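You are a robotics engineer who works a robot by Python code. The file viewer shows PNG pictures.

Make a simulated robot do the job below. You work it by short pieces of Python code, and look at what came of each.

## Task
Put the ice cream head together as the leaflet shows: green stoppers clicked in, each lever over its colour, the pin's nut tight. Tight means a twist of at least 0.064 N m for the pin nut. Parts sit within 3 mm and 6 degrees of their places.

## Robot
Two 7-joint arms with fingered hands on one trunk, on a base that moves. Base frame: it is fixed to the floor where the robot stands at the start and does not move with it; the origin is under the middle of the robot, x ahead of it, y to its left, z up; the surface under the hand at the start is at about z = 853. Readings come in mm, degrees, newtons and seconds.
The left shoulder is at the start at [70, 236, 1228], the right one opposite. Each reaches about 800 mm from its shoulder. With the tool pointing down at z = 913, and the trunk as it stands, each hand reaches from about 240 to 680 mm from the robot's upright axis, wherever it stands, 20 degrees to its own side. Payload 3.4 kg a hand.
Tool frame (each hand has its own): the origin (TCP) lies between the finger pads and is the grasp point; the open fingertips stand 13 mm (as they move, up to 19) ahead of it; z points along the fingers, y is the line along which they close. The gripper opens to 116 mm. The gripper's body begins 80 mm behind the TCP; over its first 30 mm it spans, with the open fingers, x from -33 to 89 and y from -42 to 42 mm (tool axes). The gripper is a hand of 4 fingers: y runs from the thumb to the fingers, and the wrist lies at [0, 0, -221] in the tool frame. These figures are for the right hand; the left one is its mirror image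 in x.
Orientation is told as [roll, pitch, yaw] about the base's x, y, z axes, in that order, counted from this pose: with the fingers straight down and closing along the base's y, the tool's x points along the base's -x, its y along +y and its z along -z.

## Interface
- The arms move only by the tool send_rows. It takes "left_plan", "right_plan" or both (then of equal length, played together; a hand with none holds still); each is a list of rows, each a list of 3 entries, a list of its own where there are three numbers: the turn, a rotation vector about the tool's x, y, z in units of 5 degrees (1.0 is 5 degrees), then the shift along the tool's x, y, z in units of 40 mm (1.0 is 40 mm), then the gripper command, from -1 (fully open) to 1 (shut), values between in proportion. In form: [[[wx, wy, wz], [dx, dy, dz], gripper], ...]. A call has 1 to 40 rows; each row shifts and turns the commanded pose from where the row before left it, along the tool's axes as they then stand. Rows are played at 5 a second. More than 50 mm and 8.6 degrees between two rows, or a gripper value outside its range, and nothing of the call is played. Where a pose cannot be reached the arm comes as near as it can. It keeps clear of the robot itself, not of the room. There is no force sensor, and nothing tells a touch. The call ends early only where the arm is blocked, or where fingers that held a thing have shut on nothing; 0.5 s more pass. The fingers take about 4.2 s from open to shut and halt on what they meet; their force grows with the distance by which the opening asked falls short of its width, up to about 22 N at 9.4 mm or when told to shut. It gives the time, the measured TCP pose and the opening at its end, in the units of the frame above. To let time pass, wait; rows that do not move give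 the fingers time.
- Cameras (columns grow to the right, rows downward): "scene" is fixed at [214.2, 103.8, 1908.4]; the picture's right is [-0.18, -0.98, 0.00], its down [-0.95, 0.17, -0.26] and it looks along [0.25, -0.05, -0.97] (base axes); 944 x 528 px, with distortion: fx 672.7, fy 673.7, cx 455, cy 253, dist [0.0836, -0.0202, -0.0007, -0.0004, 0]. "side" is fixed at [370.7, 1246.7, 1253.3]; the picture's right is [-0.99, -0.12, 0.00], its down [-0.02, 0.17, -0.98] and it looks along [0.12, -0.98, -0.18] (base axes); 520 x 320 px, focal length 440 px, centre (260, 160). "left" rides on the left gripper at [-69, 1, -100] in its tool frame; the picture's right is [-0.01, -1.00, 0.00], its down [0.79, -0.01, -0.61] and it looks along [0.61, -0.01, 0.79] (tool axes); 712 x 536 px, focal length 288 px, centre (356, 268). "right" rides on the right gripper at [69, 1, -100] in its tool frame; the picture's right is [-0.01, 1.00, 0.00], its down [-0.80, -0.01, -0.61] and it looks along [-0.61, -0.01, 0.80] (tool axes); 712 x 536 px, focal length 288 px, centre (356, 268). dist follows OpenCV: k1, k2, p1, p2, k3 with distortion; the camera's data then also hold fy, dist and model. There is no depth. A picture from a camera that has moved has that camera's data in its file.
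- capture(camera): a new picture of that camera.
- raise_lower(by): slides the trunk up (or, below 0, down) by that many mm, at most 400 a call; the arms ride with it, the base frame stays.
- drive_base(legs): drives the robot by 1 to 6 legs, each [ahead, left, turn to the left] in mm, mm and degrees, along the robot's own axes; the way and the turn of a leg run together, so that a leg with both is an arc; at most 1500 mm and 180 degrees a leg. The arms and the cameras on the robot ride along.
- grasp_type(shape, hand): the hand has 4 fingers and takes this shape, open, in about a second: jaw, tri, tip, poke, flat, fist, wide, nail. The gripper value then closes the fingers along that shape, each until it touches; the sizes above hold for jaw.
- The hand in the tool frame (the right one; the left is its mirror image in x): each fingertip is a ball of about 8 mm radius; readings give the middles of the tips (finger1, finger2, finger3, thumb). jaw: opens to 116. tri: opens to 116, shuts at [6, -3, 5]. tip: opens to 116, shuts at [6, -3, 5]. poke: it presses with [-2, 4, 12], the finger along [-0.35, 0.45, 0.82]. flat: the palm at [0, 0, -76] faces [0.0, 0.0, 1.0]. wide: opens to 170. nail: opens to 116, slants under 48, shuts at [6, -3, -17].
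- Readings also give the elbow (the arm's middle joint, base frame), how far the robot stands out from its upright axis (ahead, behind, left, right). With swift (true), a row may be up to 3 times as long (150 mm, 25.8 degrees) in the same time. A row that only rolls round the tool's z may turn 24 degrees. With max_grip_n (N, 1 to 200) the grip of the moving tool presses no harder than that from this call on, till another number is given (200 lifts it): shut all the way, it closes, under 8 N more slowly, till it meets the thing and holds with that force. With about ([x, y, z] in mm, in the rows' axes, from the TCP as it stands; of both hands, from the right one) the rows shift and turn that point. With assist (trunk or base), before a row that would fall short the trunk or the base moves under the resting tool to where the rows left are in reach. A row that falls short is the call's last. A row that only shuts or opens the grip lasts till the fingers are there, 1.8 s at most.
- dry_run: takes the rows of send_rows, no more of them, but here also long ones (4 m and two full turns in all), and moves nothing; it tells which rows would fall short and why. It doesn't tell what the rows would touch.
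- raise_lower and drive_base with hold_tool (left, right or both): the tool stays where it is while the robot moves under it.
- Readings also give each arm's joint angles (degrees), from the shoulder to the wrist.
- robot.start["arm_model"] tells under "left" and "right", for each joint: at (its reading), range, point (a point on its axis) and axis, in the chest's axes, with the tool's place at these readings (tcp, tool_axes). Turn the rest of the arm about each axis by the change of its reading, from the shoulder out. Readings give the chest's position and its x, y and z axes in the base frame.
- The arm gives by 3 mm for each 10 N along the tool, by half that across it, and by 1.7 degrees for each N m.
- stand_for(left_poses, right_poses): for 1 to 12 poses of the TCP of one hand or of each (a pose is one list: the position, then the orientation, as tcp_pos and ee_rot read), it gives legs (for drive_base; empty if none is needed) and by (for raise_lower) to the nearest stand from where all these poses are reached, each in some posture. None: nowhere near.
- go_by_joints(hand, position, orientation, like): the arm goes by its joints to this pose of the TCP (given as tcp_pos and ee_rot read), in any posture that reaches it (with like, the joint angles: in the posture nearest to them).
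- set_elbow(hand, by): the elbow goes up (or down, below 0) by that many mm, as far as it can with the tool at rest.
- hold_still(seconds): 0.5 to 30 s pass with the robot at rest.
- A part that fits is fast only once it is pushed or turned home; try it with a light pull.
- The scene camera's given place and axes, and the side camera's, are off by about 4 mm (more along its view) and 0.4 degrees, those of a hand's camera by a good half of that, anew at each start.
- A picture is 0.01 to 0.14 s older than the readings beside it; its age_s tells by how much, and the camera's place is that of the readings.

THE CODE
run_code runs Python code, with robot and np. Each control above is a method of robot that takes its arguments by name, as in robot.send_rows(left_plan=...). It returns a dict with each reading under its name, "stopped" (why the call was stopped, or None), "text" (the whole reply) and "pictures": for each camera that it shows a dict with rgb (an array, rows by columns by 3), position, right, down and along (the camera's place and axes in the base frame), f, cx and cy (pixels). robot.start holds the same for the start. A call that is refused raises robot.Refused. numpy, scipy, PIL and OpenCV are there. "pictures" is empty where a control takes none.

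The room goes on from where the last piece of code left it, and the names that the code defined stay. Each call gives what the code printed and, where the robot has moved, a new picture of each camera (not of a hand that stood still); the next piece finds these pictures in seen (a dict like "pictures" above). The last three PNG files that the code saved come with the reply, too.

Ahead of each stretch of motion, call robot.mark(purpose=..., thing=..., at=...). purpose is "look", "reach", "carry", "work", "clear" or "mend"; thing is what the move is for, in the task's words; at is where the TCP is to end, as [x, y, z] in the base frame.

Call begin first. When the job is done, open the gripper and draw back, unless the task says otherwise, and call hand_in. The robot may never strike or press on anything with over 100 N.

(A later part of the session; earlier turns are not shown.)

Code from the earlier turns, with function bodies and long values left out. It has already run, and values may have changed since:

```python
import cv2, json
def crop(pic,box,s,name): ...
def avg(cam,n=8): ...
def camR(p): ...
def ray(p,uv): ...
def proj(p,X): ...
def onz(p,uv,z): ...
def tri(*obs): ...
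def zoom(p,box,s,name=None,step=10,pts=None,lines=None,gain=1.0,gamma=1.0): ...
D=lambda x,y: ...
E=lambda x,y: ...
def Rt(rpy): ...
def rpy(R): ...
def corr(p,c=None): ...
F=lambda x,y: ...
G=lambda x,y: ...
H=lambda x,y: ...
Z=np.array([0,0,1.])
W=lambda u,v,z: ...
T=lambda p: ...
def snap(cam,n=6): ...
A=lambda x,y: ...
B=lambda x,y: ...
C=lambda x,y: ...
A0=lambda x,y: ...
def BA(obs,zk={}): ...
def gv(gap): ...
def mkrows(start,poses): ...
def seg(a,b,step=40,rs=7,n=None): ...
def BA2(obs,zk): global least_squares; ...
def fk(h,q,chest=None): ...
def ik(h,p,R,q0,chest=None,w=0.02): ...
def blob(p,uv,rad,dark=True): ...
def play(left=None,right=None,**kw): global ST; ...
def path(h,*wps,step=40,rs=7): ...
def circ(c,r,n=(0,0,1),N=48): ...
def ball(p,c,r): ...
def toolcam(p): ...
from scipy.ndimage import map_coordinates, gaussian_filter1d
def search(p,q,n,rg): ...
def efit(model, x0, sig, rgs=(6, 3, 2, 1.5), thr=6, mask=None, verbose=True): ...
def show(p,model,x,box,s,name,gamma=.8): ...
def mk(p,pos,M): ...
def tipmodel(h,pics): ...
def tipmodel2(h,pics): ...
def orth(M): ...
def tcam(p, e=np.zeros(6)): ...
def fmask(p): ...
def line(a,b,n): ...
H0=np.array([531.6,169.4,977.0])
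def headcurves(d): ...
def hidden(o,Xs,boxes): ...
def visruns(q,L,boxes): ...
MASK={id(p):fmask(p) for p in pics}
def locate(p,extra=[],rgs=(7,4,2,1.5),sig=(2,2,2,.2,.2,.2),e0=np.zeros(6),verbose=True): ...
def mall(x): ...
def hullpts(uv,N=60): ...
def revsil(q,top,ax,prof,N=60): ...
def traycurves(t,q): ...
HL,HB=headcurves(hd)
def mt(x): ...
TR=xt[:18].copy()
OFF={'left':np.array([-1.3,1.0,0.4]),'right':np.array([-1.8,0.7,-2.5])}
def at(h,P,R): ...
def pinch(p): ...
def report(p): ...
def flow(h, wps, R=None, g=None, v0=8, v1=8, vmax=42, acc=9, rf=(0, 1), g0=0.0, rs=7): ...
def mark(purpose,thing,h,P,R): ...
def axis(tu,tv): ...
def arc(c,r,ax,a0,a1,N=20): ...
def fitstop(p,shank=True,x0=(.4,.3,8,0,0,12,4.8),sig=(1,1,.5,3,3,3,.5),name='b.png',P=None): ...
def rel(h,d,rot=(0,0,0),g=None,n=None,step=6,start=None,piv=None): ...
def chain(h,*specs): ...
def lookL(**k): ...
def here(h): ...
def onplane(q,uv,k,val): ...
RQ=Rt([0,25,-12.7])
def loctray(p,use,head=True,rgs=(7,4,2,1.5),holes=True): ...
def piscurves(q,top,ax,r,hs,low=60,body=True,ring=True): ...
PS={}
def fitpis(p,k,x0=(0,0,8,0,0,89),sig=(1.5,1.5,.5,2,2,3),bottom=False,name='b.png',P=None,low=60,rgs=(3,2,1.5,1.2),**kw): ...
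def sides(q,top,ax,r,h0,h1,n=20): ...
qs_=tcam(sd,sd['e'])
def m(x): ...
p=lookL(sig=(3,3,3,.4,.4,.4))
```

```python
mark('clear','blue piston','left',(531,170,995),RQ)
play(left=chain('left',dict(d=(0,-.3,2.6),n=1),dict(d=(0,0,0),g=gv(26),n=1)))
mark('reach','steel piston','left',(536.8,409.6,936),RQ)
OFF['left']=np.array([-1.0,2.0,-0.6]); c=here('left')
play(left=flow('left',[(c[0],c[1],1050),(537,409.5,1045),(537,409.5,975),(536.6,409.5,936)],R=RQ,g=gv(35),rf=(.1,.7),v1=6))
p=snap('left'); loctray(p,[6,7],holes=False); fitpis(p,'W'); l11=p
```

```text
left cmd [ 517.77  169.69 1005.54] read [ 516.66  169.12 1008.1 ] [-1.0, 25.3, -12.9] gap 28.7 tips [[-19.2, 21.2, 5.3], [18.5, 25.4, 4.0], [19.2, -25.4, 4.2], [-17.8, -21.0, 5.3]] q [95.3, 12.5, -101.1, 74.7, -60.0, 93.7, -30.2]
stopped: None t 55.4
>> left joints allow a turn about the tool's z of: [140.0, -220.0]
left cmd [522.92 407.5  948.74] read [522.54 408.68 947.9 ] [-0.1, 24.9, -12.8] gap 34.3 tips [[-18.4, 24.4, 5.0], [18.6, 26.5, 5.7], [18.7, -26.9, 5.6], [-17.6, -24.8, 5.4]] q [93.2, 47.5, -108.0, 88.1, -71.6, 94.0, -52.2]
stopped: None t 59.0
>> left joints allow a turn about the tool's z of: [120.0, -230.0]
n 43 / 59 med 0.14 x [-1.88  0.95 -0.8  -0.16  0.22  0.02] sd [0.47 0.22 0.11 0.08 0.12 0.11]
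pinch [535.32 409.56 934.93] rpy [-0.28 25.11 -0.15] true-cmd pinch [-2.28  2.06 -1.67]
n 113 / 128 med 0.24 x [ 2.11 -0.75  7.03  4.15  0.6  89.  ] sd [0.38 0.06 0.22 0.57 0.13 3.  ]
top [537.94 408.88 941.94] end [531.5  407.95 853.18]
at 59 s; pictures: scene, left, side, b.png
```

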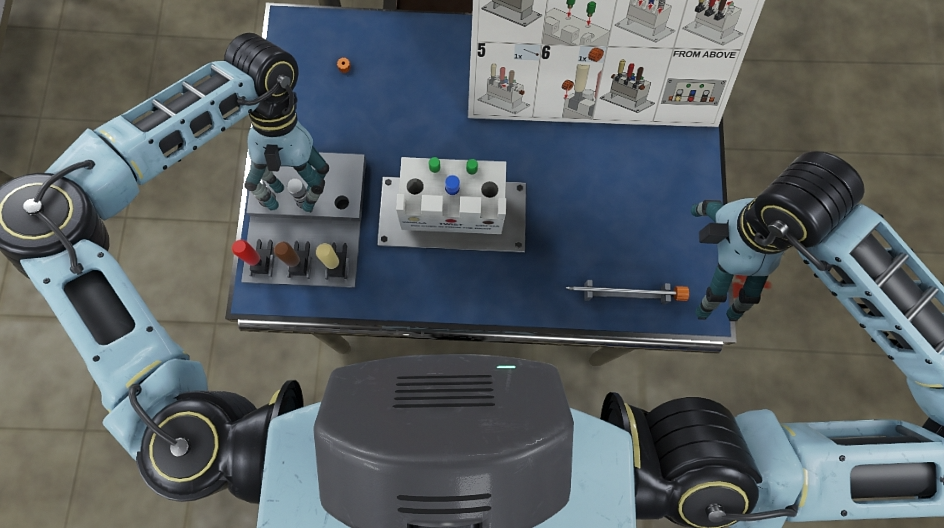

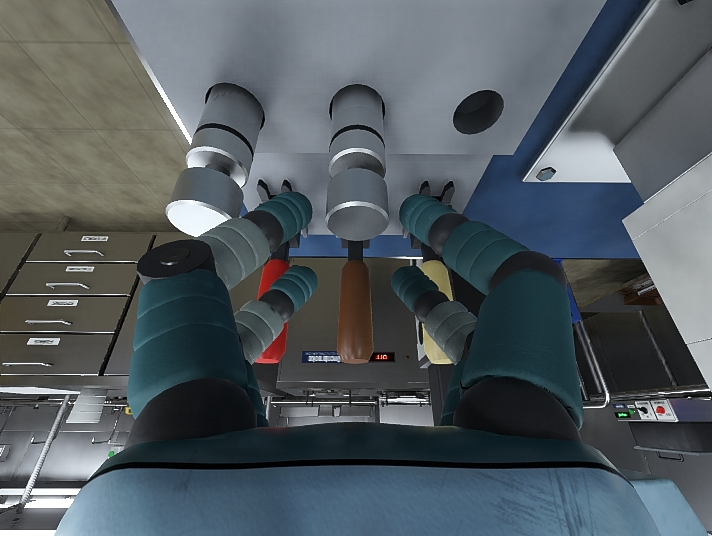

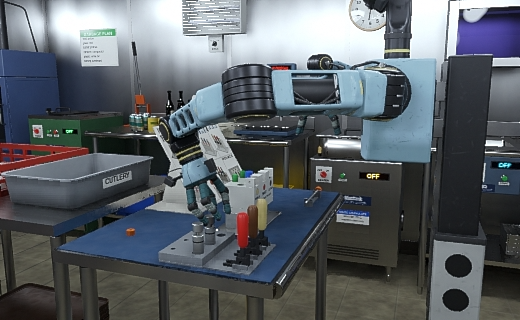

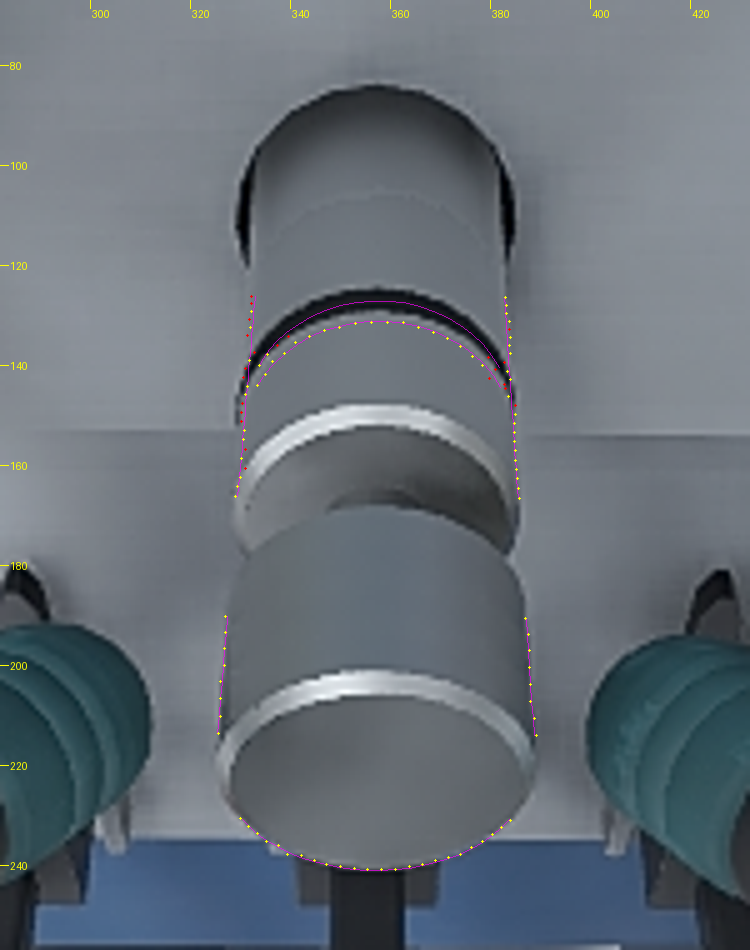

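```python
def score(model,x):
    s=[]
    for p,q in model(x):
        t=np.gradient(q,axis=0); t/=np.linalg.norm(t,axis=1)[:,None]+1e-9; n=np.c_[-t[:,1],t[:,0]]
        if 'F' not in p: p['F']=p['rgb'].astype(float)
        f=lambda xy:np.stack([map_coordinates(p['F'][...,c],[xy[:,1]-.5,xy[:,0]-.5],order=1,mode='nearest') for c in range(3)],-1)
        s.append(np.sqrt(np.linalg.norm(f(q+.7*n)-f(q-.7*n),axis=1)))
    return np.concatenate(s).mean()
def mfit(model,x0,sig,starts,**k):
    best=None
    for d in starts:
        x=efit(model,np.array(x0,float)+np.r_[d,np.zeros(len(x0)-len(d))],sig,verbose=False,**k); s=score(model,x)
        if best is None or s>best[0]: best=(s,x,efit.last,efit.sd)
    efit.last=best[2]; print('score',round(best[0],2),'x',best[1],'sd',best[3]); return best[1]
def fitpis(p,k,x0=(0,0,8,0,0),sig=(1.5,1.5,1,2,2),ring2=False,name='b.png',P=None,low=60,rgs=(2.5,2,1.5,1.2),side=None,**kw):
    q=tcam(p,p['e']); P=pinch(p) if P is None else np.array(P,float); r=PS[k][3]
    def m(x):
        ax=axis(x[3],x[4]); top=P+[x[0],x[1],0]+ax*x[2]; out=piscurves(q,top,ax,r,PS[k][4:7],low,**kw)
        if ring2: out+=[proj(q,arc(top-ax*h,r,ax,-60,60,20)) for h in(73.1,76.1)]
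        out=[(p,c) for c in out]
        if side is not None: out+=[(side,c) for c in sides(qs_,top,ax,r+.6,29,72,30)]
        return out
    x=mfit(m,x0,sig,[(0,0),(1.2,0),(-1.2,0),(0,1.2),(0,-1.2)],rgs=rgs,thr=3,mask={id(p):cv2.erode(fmask(p).astype(np.uint8),np.ones((5,5),np.uint8))>0}); ax=axis(x[3],x[4]); top=P+[x[0],x[1],0]+ax*x[2]
    print('top',top,'end',top-ax*86)
    c=proj(q,top-ax*35).astype(int); show(p,m,x,(c[0]-75,c[1]-95,c[0]+75,c[1]+95),5,name); return x
PS['W'][3:]=PS['W2'][3:]=[12.25,39.2,42.1,.75]
def loctray2(p,pist,holes):
    runs=visruns(tcam(p),HL,HB); MASK[id(p)]=fmask(p)
    def m(e):
        q=tcam(p,e); tc=traycurves(TR,q); out=[proj(q,HL[i][r]) for i,r in runs]+tc[6:9]
        for k in pist: out+=piscurves(q,PS[k][:3],Z,PS[k][3],PS[k][4:7])
        out+=[proj(q,circ([536.7,v,875.2],r,N=40)) for v,r in holes]
        return [(p,c) for c in out]
    p['e']=mfit(m,[-1.3,1.7,-.3,0,0.1,0],(1,1,1,.15,.15,.15),[(0,0),(1.2,0),(-1.2,0)],rgs=(5,3,2,1.5),mask=MASK,thr=3); p['m']=m; report(p)
loctray2(p,['W','W2'],[(349.6,11.8)]); show(p,p['m'],p['e'],(100,0,712,300),2,'a.png'); fitpis(p,'W',x0=(1,0,8,0,0));
```

```text
score 8.32 x [-1.57  1.62  0.81  0.06  0.2   0.12] sd [0.07 0.05 0.05 0.04 0.06 0.03]
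pinch [535.63 410.31 936.54] rpy [-0.03 25.1   0.05] true-cmd pinch [-1.97  2.81 -0.06]
score 8.09 x [ 1.47 -0.77  7.08  0.65  0.11] sd [0.42 0.06 0.23 0.61 0.13]
top [537.18 409.56 943.62] end [536.2  409.38 857.63]
at 59 s; pictures: a.png, b.png
```

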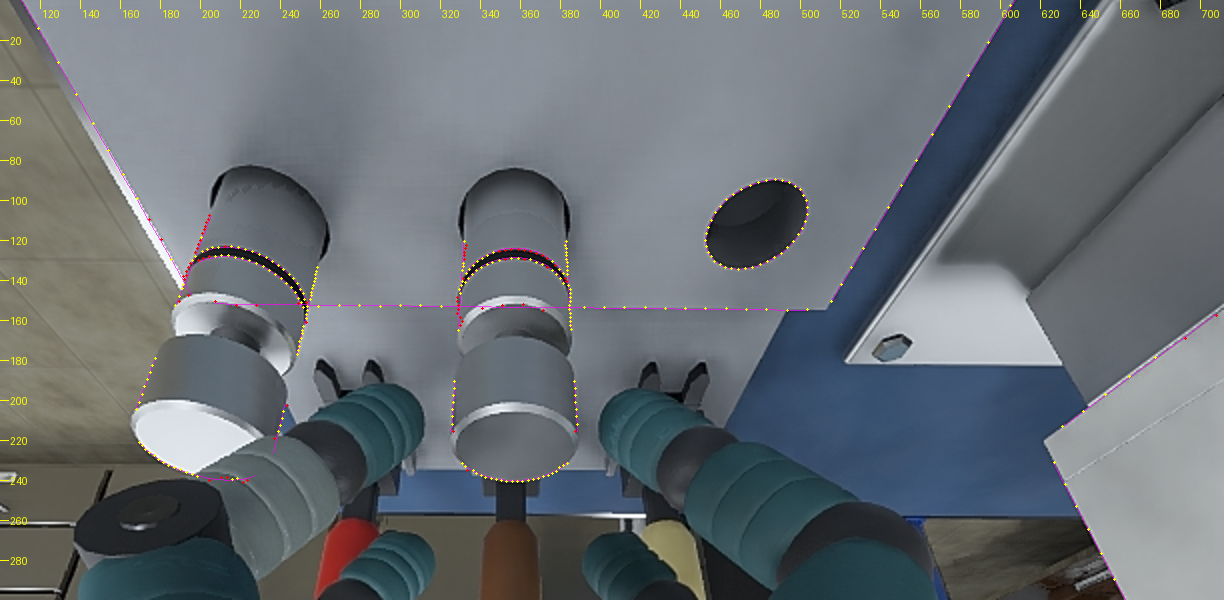

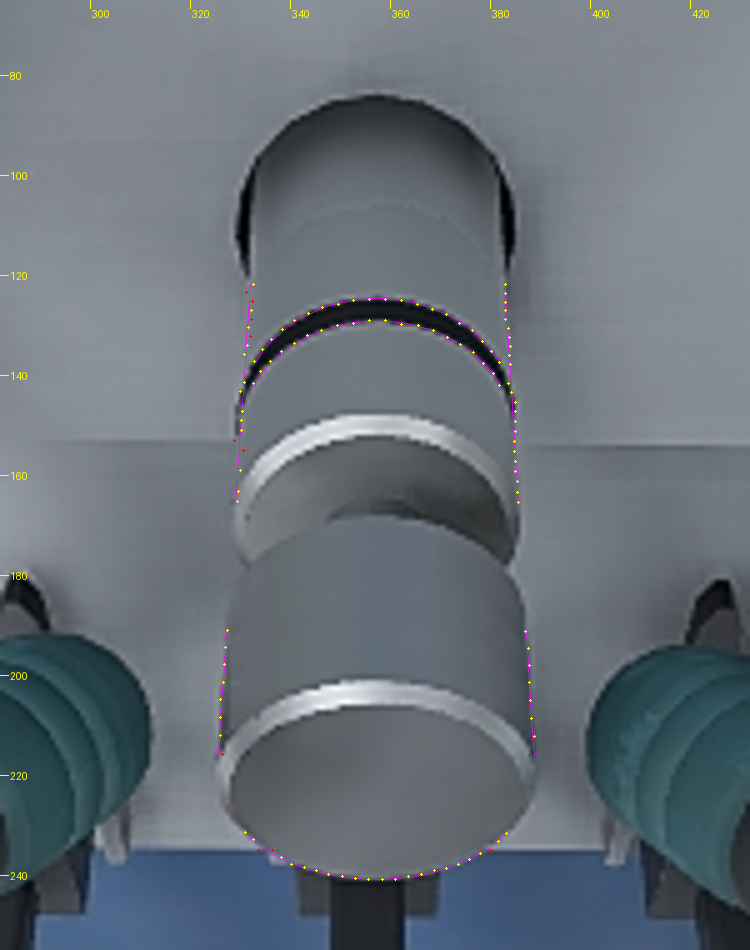

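```python
play(left=chain('left',dict(d=(1.1,-.7,-.4),g=gv(30),n=1),dict(d=(0,0,0),g=1.0,n=2)))
p=snap('left'); loctray2(p,['W2'],[(349.6,11.8)]); xg=fitpis(p,'W',name='a.png',x0=(0,0,943.35-pinch(p)[2],0,0),sig=(1.5,1.5,.2,2,2))
mark('carry','steel piston','left',(531.6,114.4,996),RQ)
OFF['left']=np.array([-0.9,1.0,0.4]); c=here('left')
play(left=flow('left',[(c[0],c[1],1030),(534,370,1105),(531.6,114.4,1112),(531.6,114.4,1095),(531.6,114.4,1065)],v0=6))
p=lookL(); s_=snap('side'); x=fitpis(p,'W',x0=xg,sig=(1.5,1.5,.4,2,2),ring2=True,low=72); zoom(qs_|{'rgb':s_['rgb']},(225,130,285,190),12,'c.png')
```

```text
left cmd [524.02 406.8  948.34] read [523.62 407.07 949.1 ] [-0.1, 25.1, -12.9] gap 17.6 tips [[-18.0, 17.4, 5.2], [18.6, 8.5, 2.9], [19.5, -2.8, 2.4], [-19.4, -18.5, 4.7]] q [93.1, 47.2, -107.9, 87.9, -71.5, 94.1, -52.1]
stopped: None t 61.9
>> left joints allow a turn about the tool's z of: [120.0, -230.0]
score 8.82 x [-1.63  2.16 -0.43 -0.02 -0.05  0.31] sd [0.08 0.09 0.06 0.05 0.06 0.05]
pinch [536.66 409.25 936.51] rpy [-0.12 25.05  0.1 ] true-cmd pinch [-2.04  2.45  0.31]
score 7.61 x [ 0.95 -0.55  6.92 -0.47 -0.09] sd [0.35 0.1  0.17 0.56 0.17]
top [537.55 408.7  943.43] end [538.26 408.83 857.43]
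left cmd [ 517.82  113.4  1076.74] read [ 517.94  113.85 1076.5 ] [-0.1, 25.1, -12.9] gap 16.6 tips [[-18.0, 17.4, 5.2], [19.5, 8.2, 2.7], [19.4, -3.0, 2.8], [-17.8, -18.0, 3.7]] q [102.4, 0.7, -99.0, 62.6, -53.0, 100.1, -28.3]
stopped: None t 66.7
>> left joints allow a turn about the tool's z of: [150.0, -220.0]
n 293 / 343 med 0.22 x [-0.78  1.85 -0.22  0.03  0.12  0.14] sd [0.23 0.14 0.17 0.08 0.12 0.06]
pinch [ 531.8   115.69 1064.08] rpy [-0.06 25.22 -0.04] true-cmd pinch [-0.7   2.29 -0.52]
score 10.06 x [ 1.24 -0.6   7.18 -0.06 -0.05] sd [0.2  0.09 0.16 0.15 0.11]
top [ 533.03  115.08 1071.25] end [533.12 115.16 985.25]
at 67 s; pictures: scene, left, side, a.png, b.png, c.png
```

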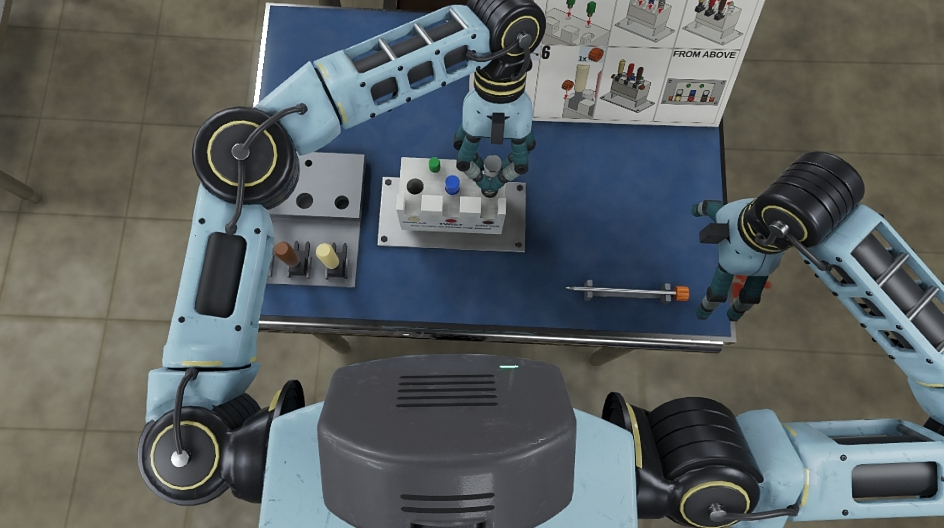

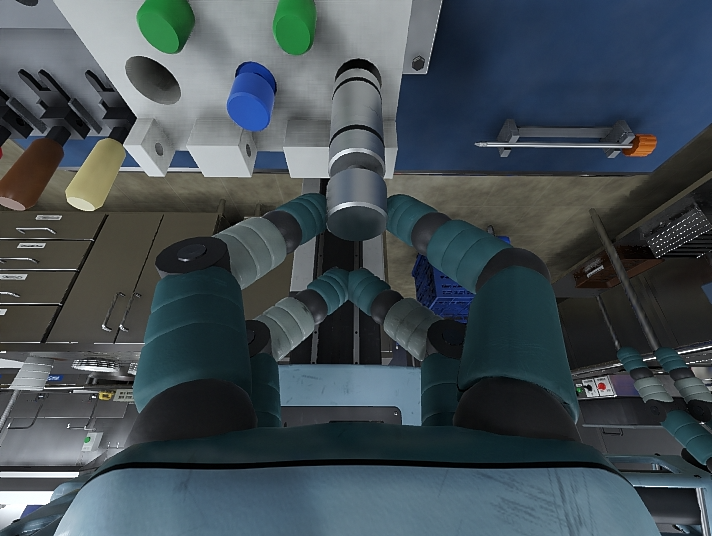

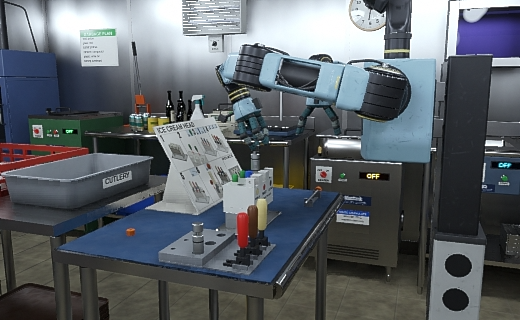

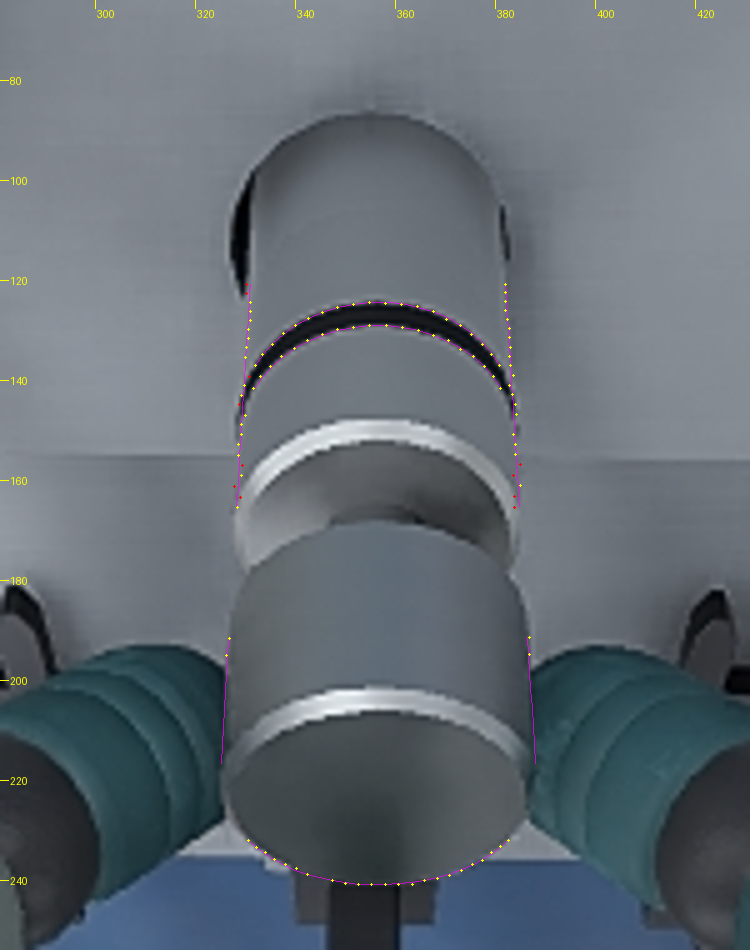

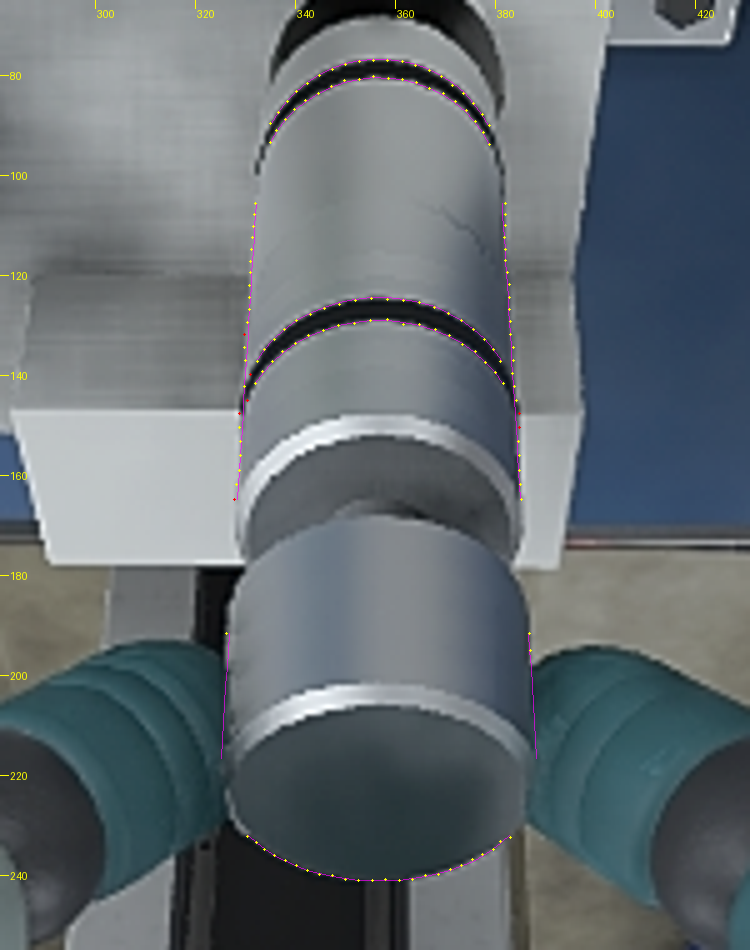

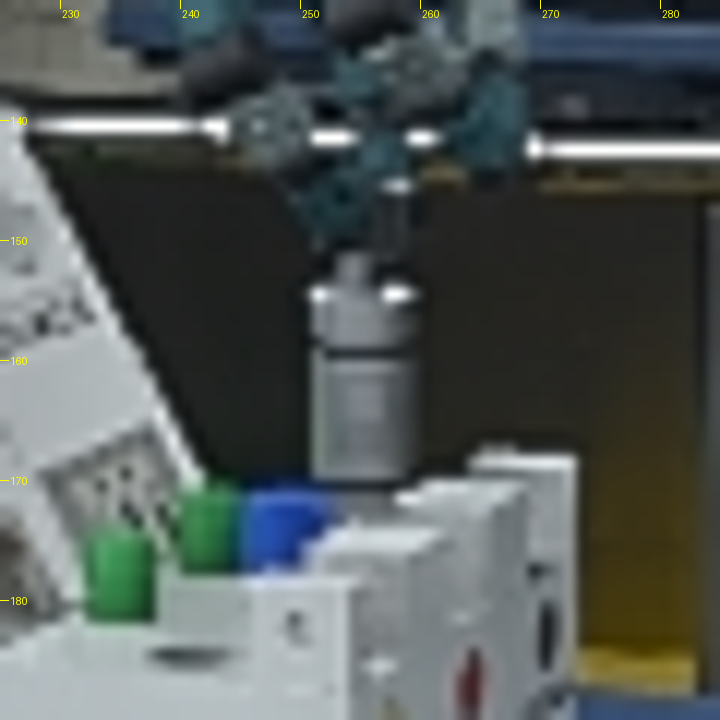

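```python
l12=p
play(left=chain('left',dict(d=(-1.25,-.75,-3),n=1),dict(d=(0,0,-19),n=5)))
p=lookL(); x=fitpis(p,'W',x0=x,sig=(1.5,1.5,.5,2,2),low=62);
```

```text
left cmd [ 516.57  112.65 1054.74] read [ 517.6   113.57 1055.7 ] [0.0, 25.1, -12.9] gap 16.6 tips [[-18.0, 17.4, 5.2], [19.5, 8.2, 2.7], [19.4, -3.0, 2.8], [-18.7, -17.9, 5.0]] q [100.5, 0.9, -100.1, 63.7, -54.3, 97.9, -28.3]
stopped: None t 68.5
>> left joints allow a turn about the tool's z of: [150.0, -220.0]
n 286 / 361 med 0.23 x [-2.47  1.02 -0.8  -0.05  0.11  0.07] sd [0.18 0.1  0.16 0.08 0.1  0.06]
pinch [ 529.76  114.55 1042.71] rpy [-0.06 25.21 -0.15] true-cmd pinch [-1.49  1.9   0.11]
score 8.9 x [ 1.74 -0.58  7.45  0.52 -0.11] sd [0.52 0.1  0.28 0.75 0.17]
top [ 531.56  113.95 1050.15] end [530.78 114.12 964.15]
at 69 s; pictures: scene, left, side, b.png
```

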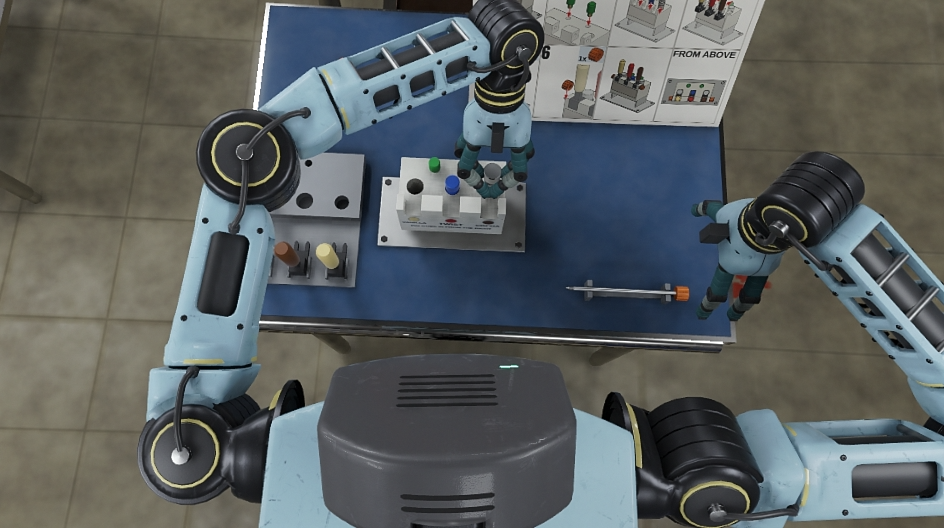

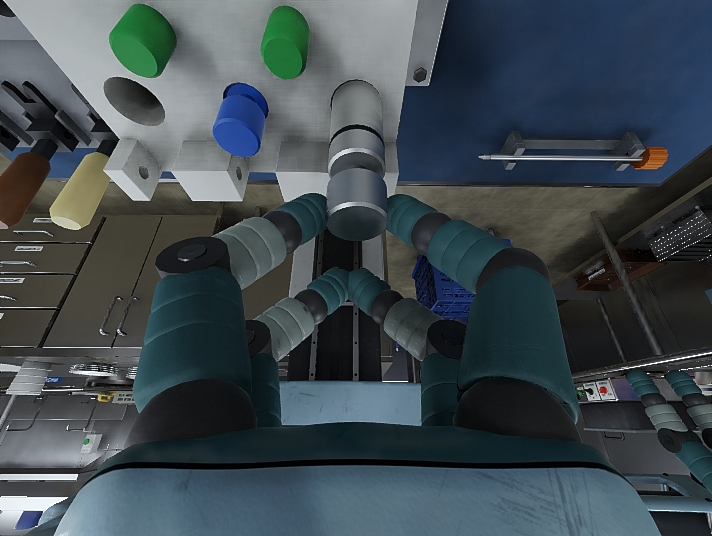

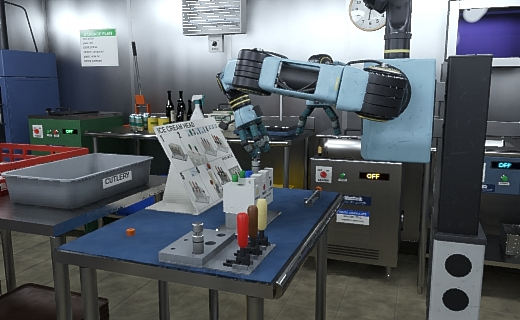

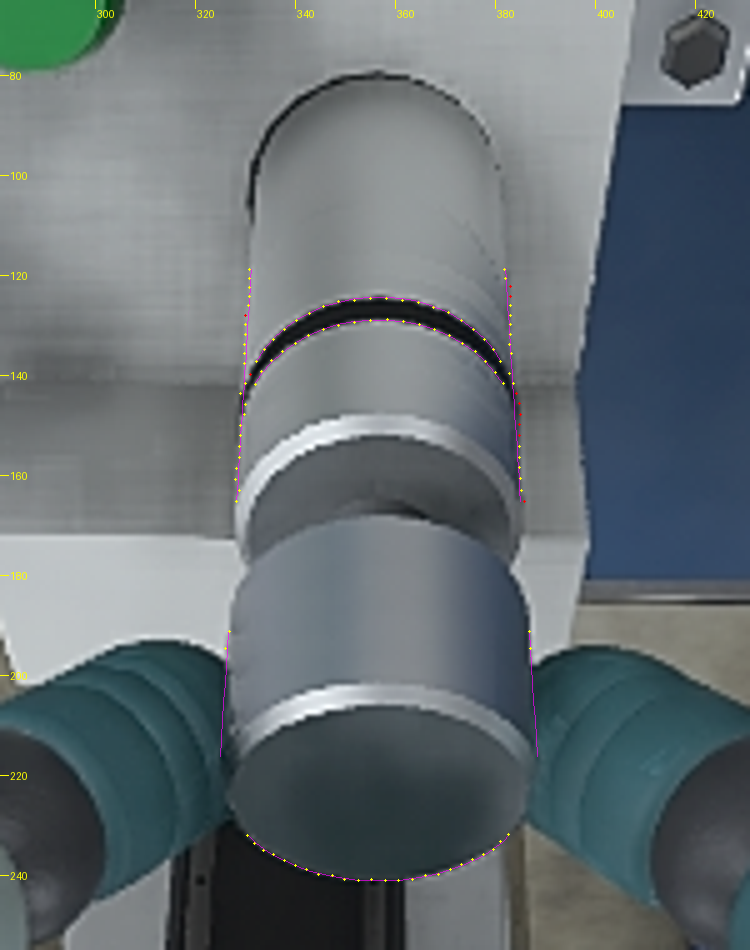

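```python
mark('work','steel piston','left',(531,114.6,995),RQ)
play(left=chain('left',dict(d=(.5,.5,-40),n=5),dict(d=(0,0,-8.6),n=3)))
p=lookL(sig=(3,3,3,.4,.4,.4)); fitpis(p,'W',x0=(0,0,26,0,0),sig=(.2,1,2,.3,.3),ring=False,body=False,P=H0+[0,-55,0]);
```

```text
left cmd [ 517.07  113.15 1006.14] read [ 517.88  113.22 1008.5 ] [-0.1, 25.0, -12.7] gap 16.9 tips [[-18.6, 16.1, 3.9], [19.5, 8.2, 2.7], [19.4, -3.0, 2.8], [-18.2, -18.0, 3.9]] q [95.9, 0.4, -102.5, 63.5, -57.4, 93.8, -29.8]
stopped: None t 70.7
>> left joints allow a turn about the tool's z of: [140.0, -220.0]
n 275 / 394 med 0.34 x [-1.39  1.37 -0.39 -0.12  0.03  0.08] sd [0.07 0.05 0.09 0.05 0.09 0.05]
pinch [531.16 114.58 995.96] rpy [-0.23 25.03  0.02] true-cmd pinch [-0.59  1.43  1.96]
score 7.19 x [ 0.01 -0.46 26.02  0.02 -0.02] sd [0.2  0.14 0.15 0.3  0.3 ]
top [ 531.62  113.93 1003.02] end [531.59 113.95 917.02]
at 71 s; pictures: scene, left, side, b.png
```

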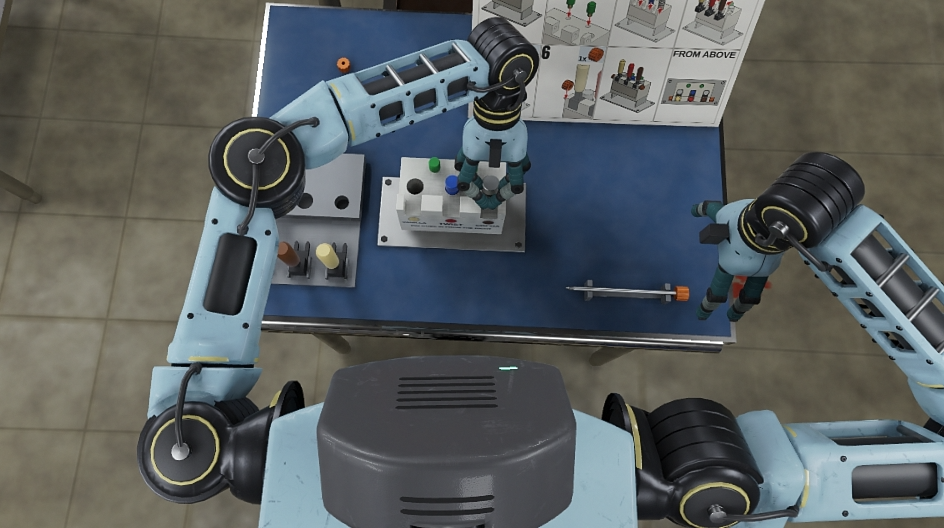

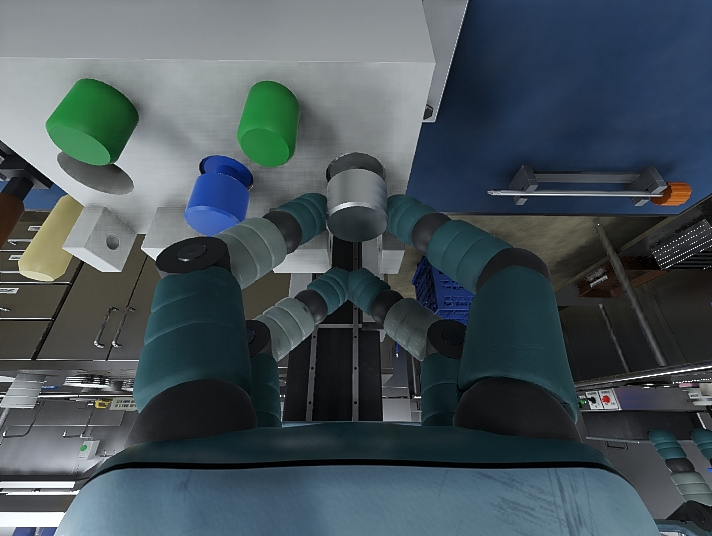

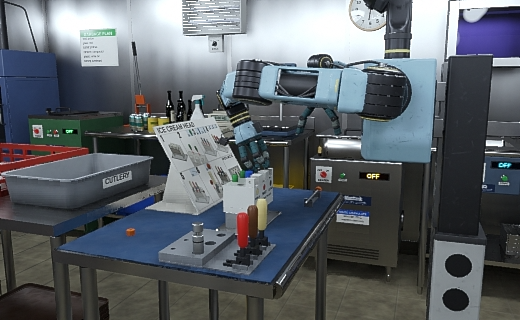

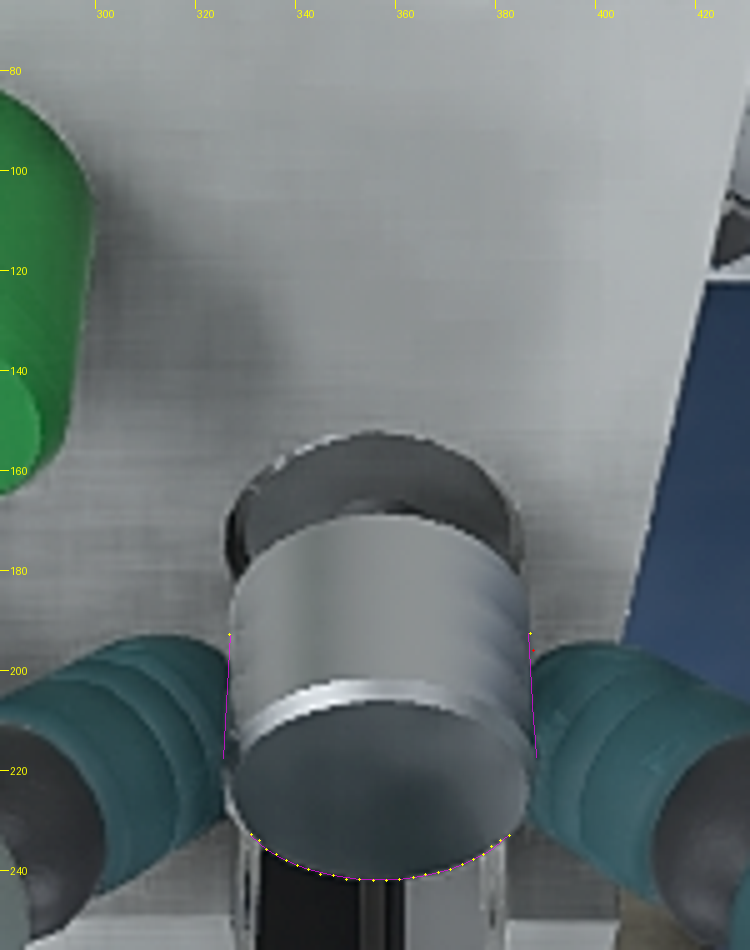

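```python
mark('clear','steel piston','left',(531,114.6,996),RQ)
play(left=chain('left',dict(d=(0,0,1.7),n=1),dict(d=(0,0,0),g=gv(33),n=1)))
mark('reach','steel piston','left',(536.7,469.6,936),RQ)
OFF['left']=np.array([-2.0,2.7,0.2]); c=here('left')
play(left=flow('left',[(c[0],c[1],1050),(537,469.6,1045),(537,469.6,975),(536.7,469.6,936)],R=RQ,rf=(.1,.7),v1=6))
p=snap('left'); loctray2(p,['W2'],[(349.6,11.8),(409.6,13.8)]); fitpis(p,'W',x0=(0,0,943.35-pinch(p)[2],0,0)); l13=p
```

```text
left cmd [ 517.07  113.15 1007.84] read [ 518.16  113.8  1008.6 ] [-0.1, 25.1, -12.7] gap 32.5 tips [[-19.4, 24.8, 4.9], [19.3, 22.9, 4.3], [19.3, -24.1, 4.2], [-18.3, -24.9, 5.2]] q [95.9, 0.6, -102.5, 63.6, -57.3, 93.9, -29.8]
stopped: None t 72.3
>> left joints allow a turn about the tool's z of: [140.0, -220.0]
left cmd [524.02 466.9  947.94] read [522.33 466.44 946.7 ] [-0.1, 25.0, -12.8] gap 32.0 tips [[-19.4, 24.8, 4.9], [18.7, 24.4, 4.2], [19.3, -24.1, 4.2], [-18.3, -24.9, 5.2]] q [94.8, 53.3, -110.5, 85.8, -73.2, 95.2, -60.4]
stopped: None t 77.2
>> left joints allow a turn about the tool's z of: [110.0, -240.0]
score 8.76 x [-0.69  2.67  1.27  0.04 -0.02  0.19] sd [0.13 0.05 0.11 0.04 0.09 0.05]
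pinch [536.33 469.13 935.83] rpy [-0.06 24.98  0.11] true-cmd pinch [-2.37  2.23  0.03]
score 8.19 x [0.26 0.5  7.77 0.15 0.11] sd [0.43 0.06 0.23 0.63 0.13]
top [536.61 469.64 943.61] end [536.38 469.48 857.61]
at 77 s; pictures: scene, left, side, b.png
```

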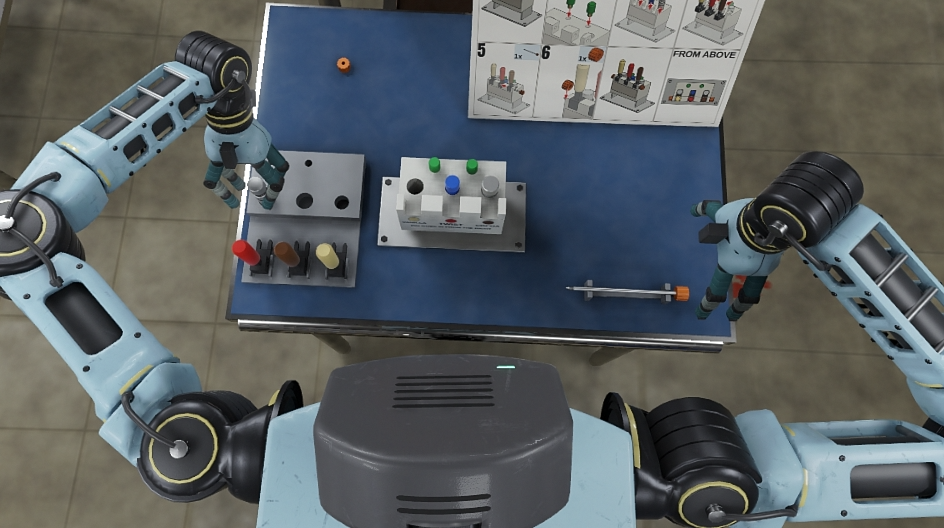

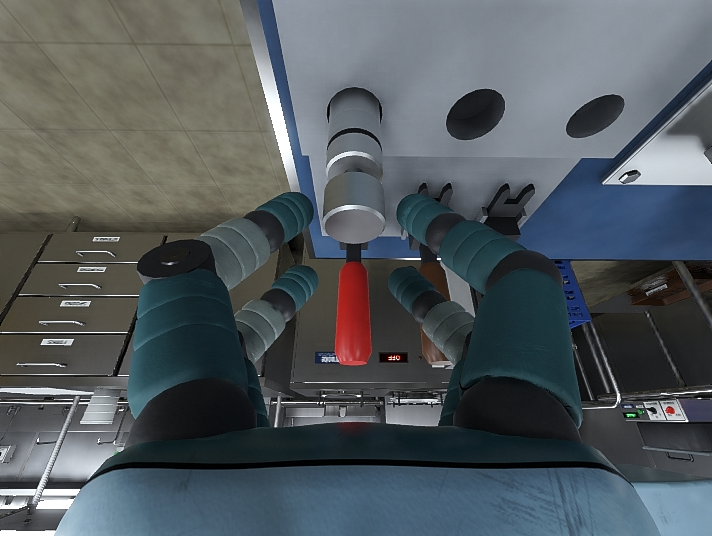

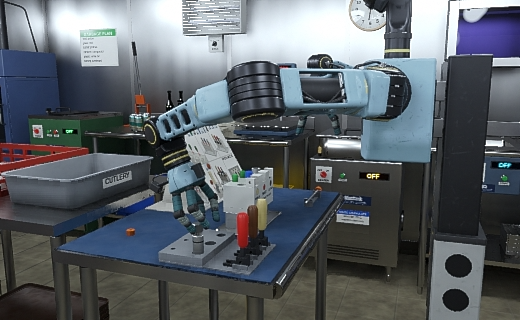

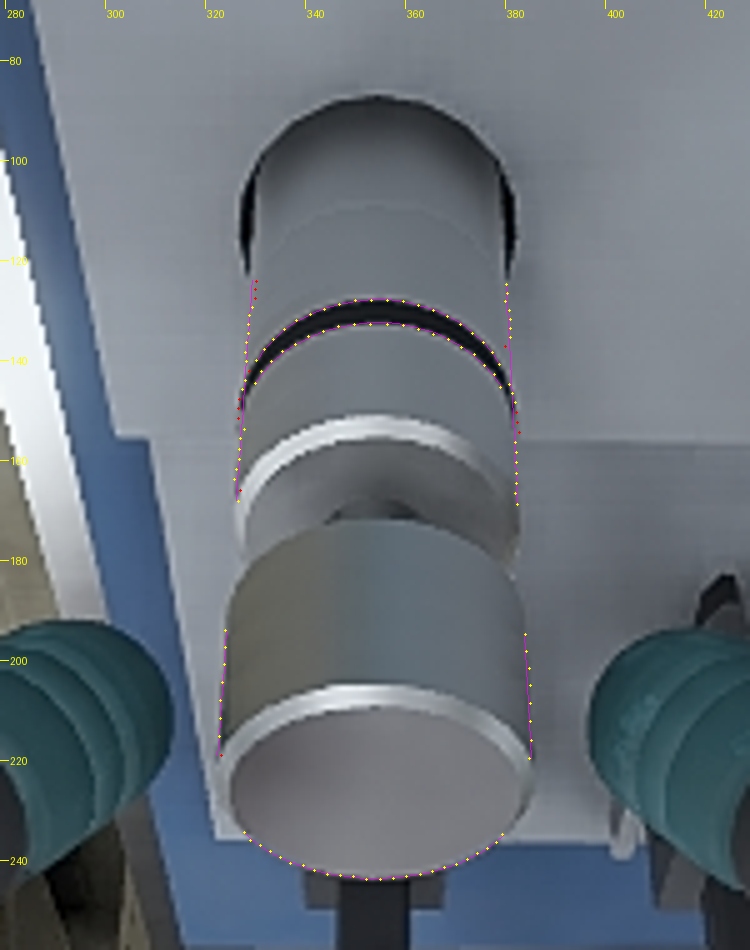

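```python
play(left=chain('left',dict(d=(0,0,0),g=1.0,n=2)))
p=snap('left'); loctray2(p,[],[(349.6,11.8),(409.6,13.8)]); xg=fitpis(p,'W',name='a.png',x0=(0,0,943.35-pinch(p)[2],0,0),sig=(1.5,1.5,.2,2,2))
mark('carry','steel piston','left',(531.6,224.4,996),RQ)
OFF['left']=np.array([-0.9,1.5,0.2]); c=here('left')
play(left=flow('left',[(c[0],c[1],1030),(534,430,1100),(531,224.4,1105),(531,224.4,1065)],v0=6))
p=lookL(); x=fitpis(p,'W',x0=xg,sig=(1.5,1.5,.4,2,2),ring2=True,low=72); l14=p
```

```text
left cmd [524.02 466.9  947.94] read [523.39 467.2  948.3 ] [-0.1, 25.0, -12.8] gap 15.2 tips [[-19.0, 18.8, 4.1], [18.9, 4.6, 3.4], [19.2, -4.6, 3.7], [-17.6, -16.4, 2.8]] q [94.7, 53.2, -110.5, 85.7, -73.2, 95.1, -60.4]
stopped: None t 79.5
>> left joints allow a turn about the tool's z of: [110.0, -240.0]
score 9.4 x [-0.96  2.09 -1.    0.08  0.18 -0.  ] sd [0.22 0.12 0.17 0.08 0.12 0.08]
pinch [537.08 469.27 935.11] rpy [-0.01 25.18 -0.06] true-cmd pinch [-1.62  2.37 -0.69]
score 7.86 x [ 0.55  0.47  8.33 -0.64  1.17] sd [0.36 0.11 0.17 0.6  0.2 ]
top [537.54 469.91 943.43] end [538.5  468.15 857.45]
left cmd [ 517.22  222.9  1076.94] read [ 516.36  223.69 1079.5 ] [0.0, 25.1, -12.8] gap 15.2 tips [[-19.0, 18.8, 4.1], [18.9, 4.6, 3.4], [19.2, -4.6, 3.7], [-18.6, -17.8, 3.3]] q [107.7, 21.2, -105.1, 81.7, -51.4, 97.9, -32.7]
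stopped: None t 83.7
>> left joints allow a turn about the tool's z of: [140.0, -230.0]
n 270 / 332 med 0.21 x [-0.56  0.71 -1.61 -0.07  0.19  0.13] sd [0.24 0.15 0.17 0.09 0.12 0.07]
pinch [ 530.42  224.39 1065.67] rpy [-0.08 25.29 -0.  ] true-cmd pinch [-1.48  1.49  0.87]
score 10.7 x [1.15 0.41 8.68 0.52 1.35] sd [0.2  0.09 0.15 0.15 0.12]
top [ 531.65  225.   1074.34] end [530.88 222.97 988.37]
at 84 s; pictures: scene, left, side, a.png, b.png
```

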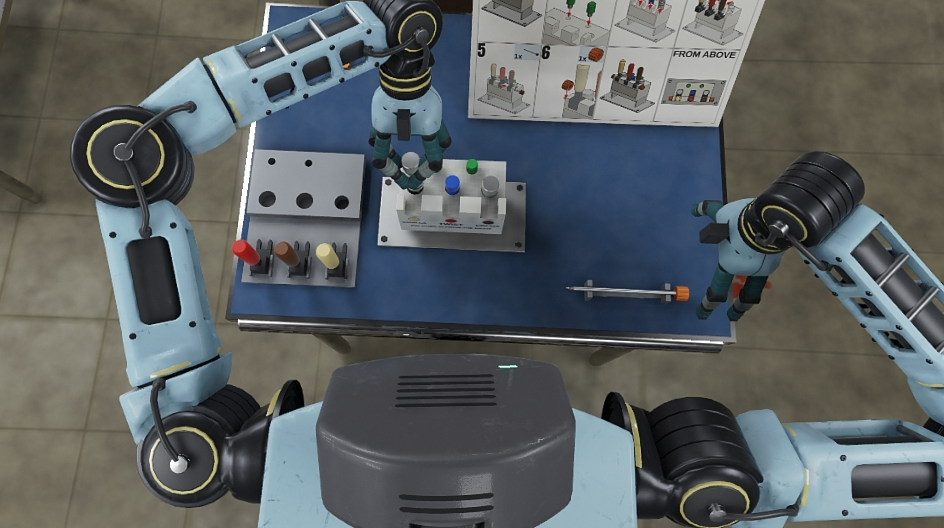

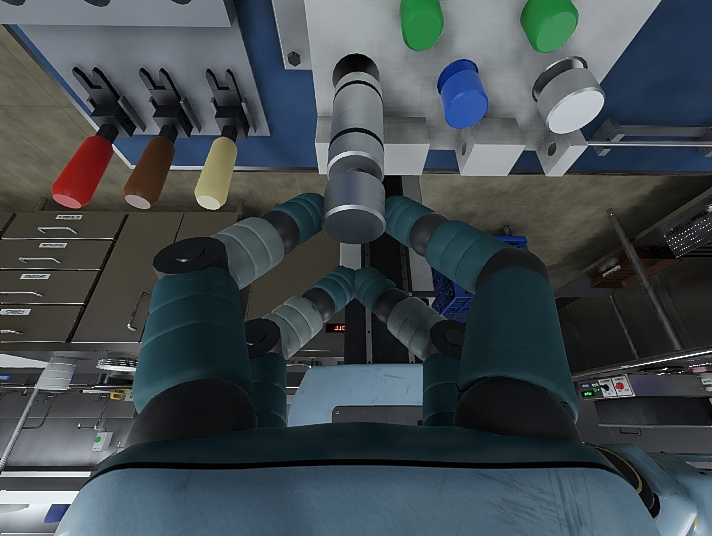

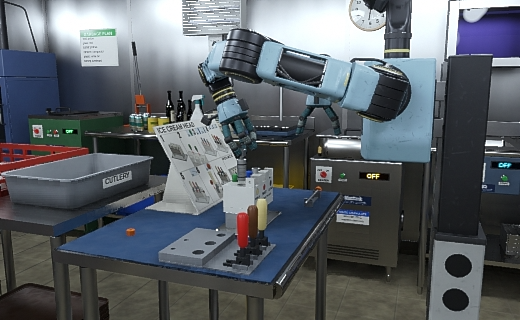

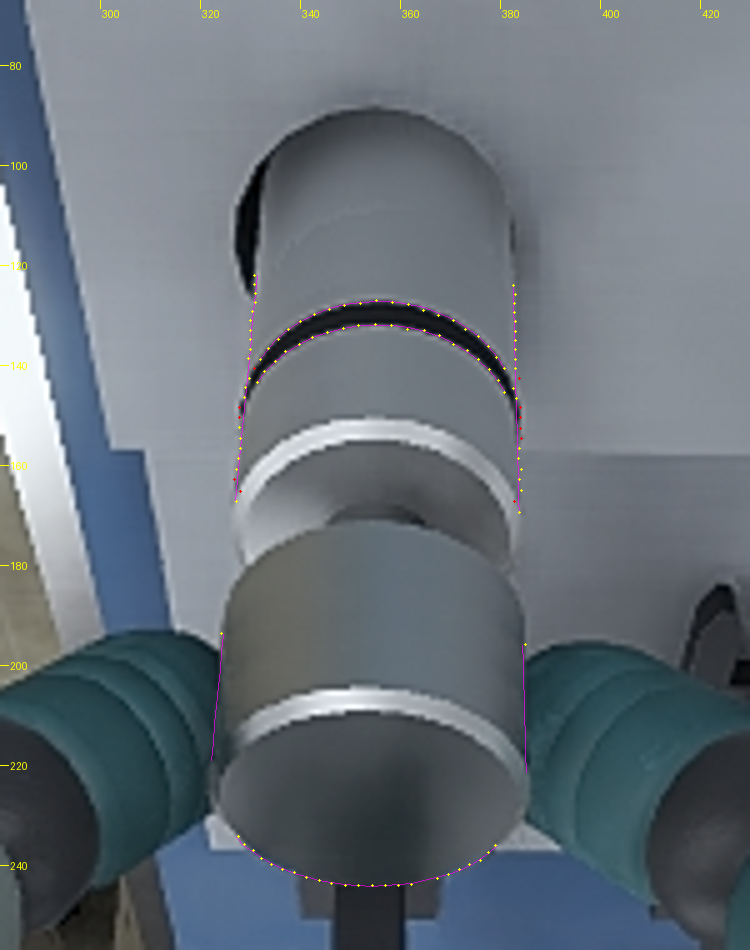

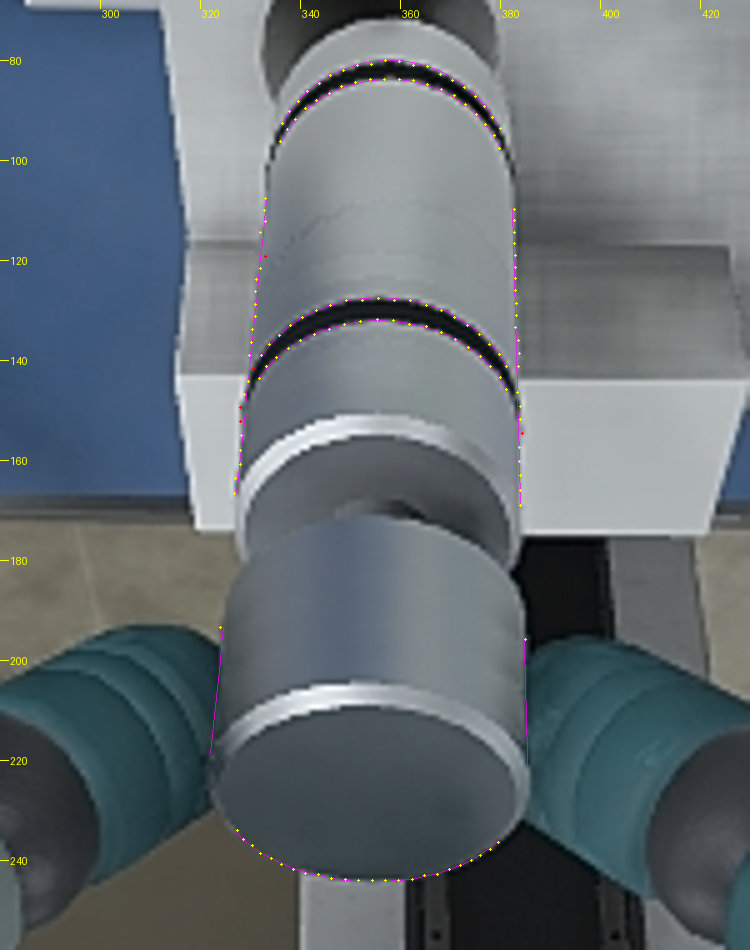

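```python
play(left=chain('left',dict(d=(.3,-.4,-5),rot=(1.35,-.5,0),n=2),dict(d=(0,0,-19),n=5)))
p=lookL(); x=fitpis(p,'W',x0=(*x[:3],0,0),sig=(1.5,1.5,.5,2,2),low=62);
```

```text
left cmd [ 517.41  222.22 1052.81] read [ 516.87  221.86 1053.3 ] [1.3, 24.8, -12.2] gap 15.2 tips [[-19.2, 16.9, 3.9], [18.9, 4.6, 3.4], [19.2, -4.6, 3.7], [-18.6, -17.8, 3.3]] q [105.6, 20.4, -106.4, 82.1, -53.7, 95.8, -32.3]
stopped: None t 85.4
>> left joints allow a turn about the tool's z of: [140.0, -220.0]
n 268 / 360 med 0.26 x [-1.04  2.08 -0.64 -0.1   0.14  0.14] sd [0.18 0.1  0.15 0.08 0.1  0.07]
pinch [ 530.52  224.19 1040.53] rpy [ 1.19 24.94  0.59] true-cmd pinch [-1.68  1.69 -0.27]
score 9.83 x [ 1.03  0.29  8.65 -0.06  0.04] sd [0.53 0.1  0.28 0.8  0.17]
top [ 531.54  224.48 1049.18] end [531.64 224.43 963.19]
at 85 s; pictures: scene, left, side, b.png
```

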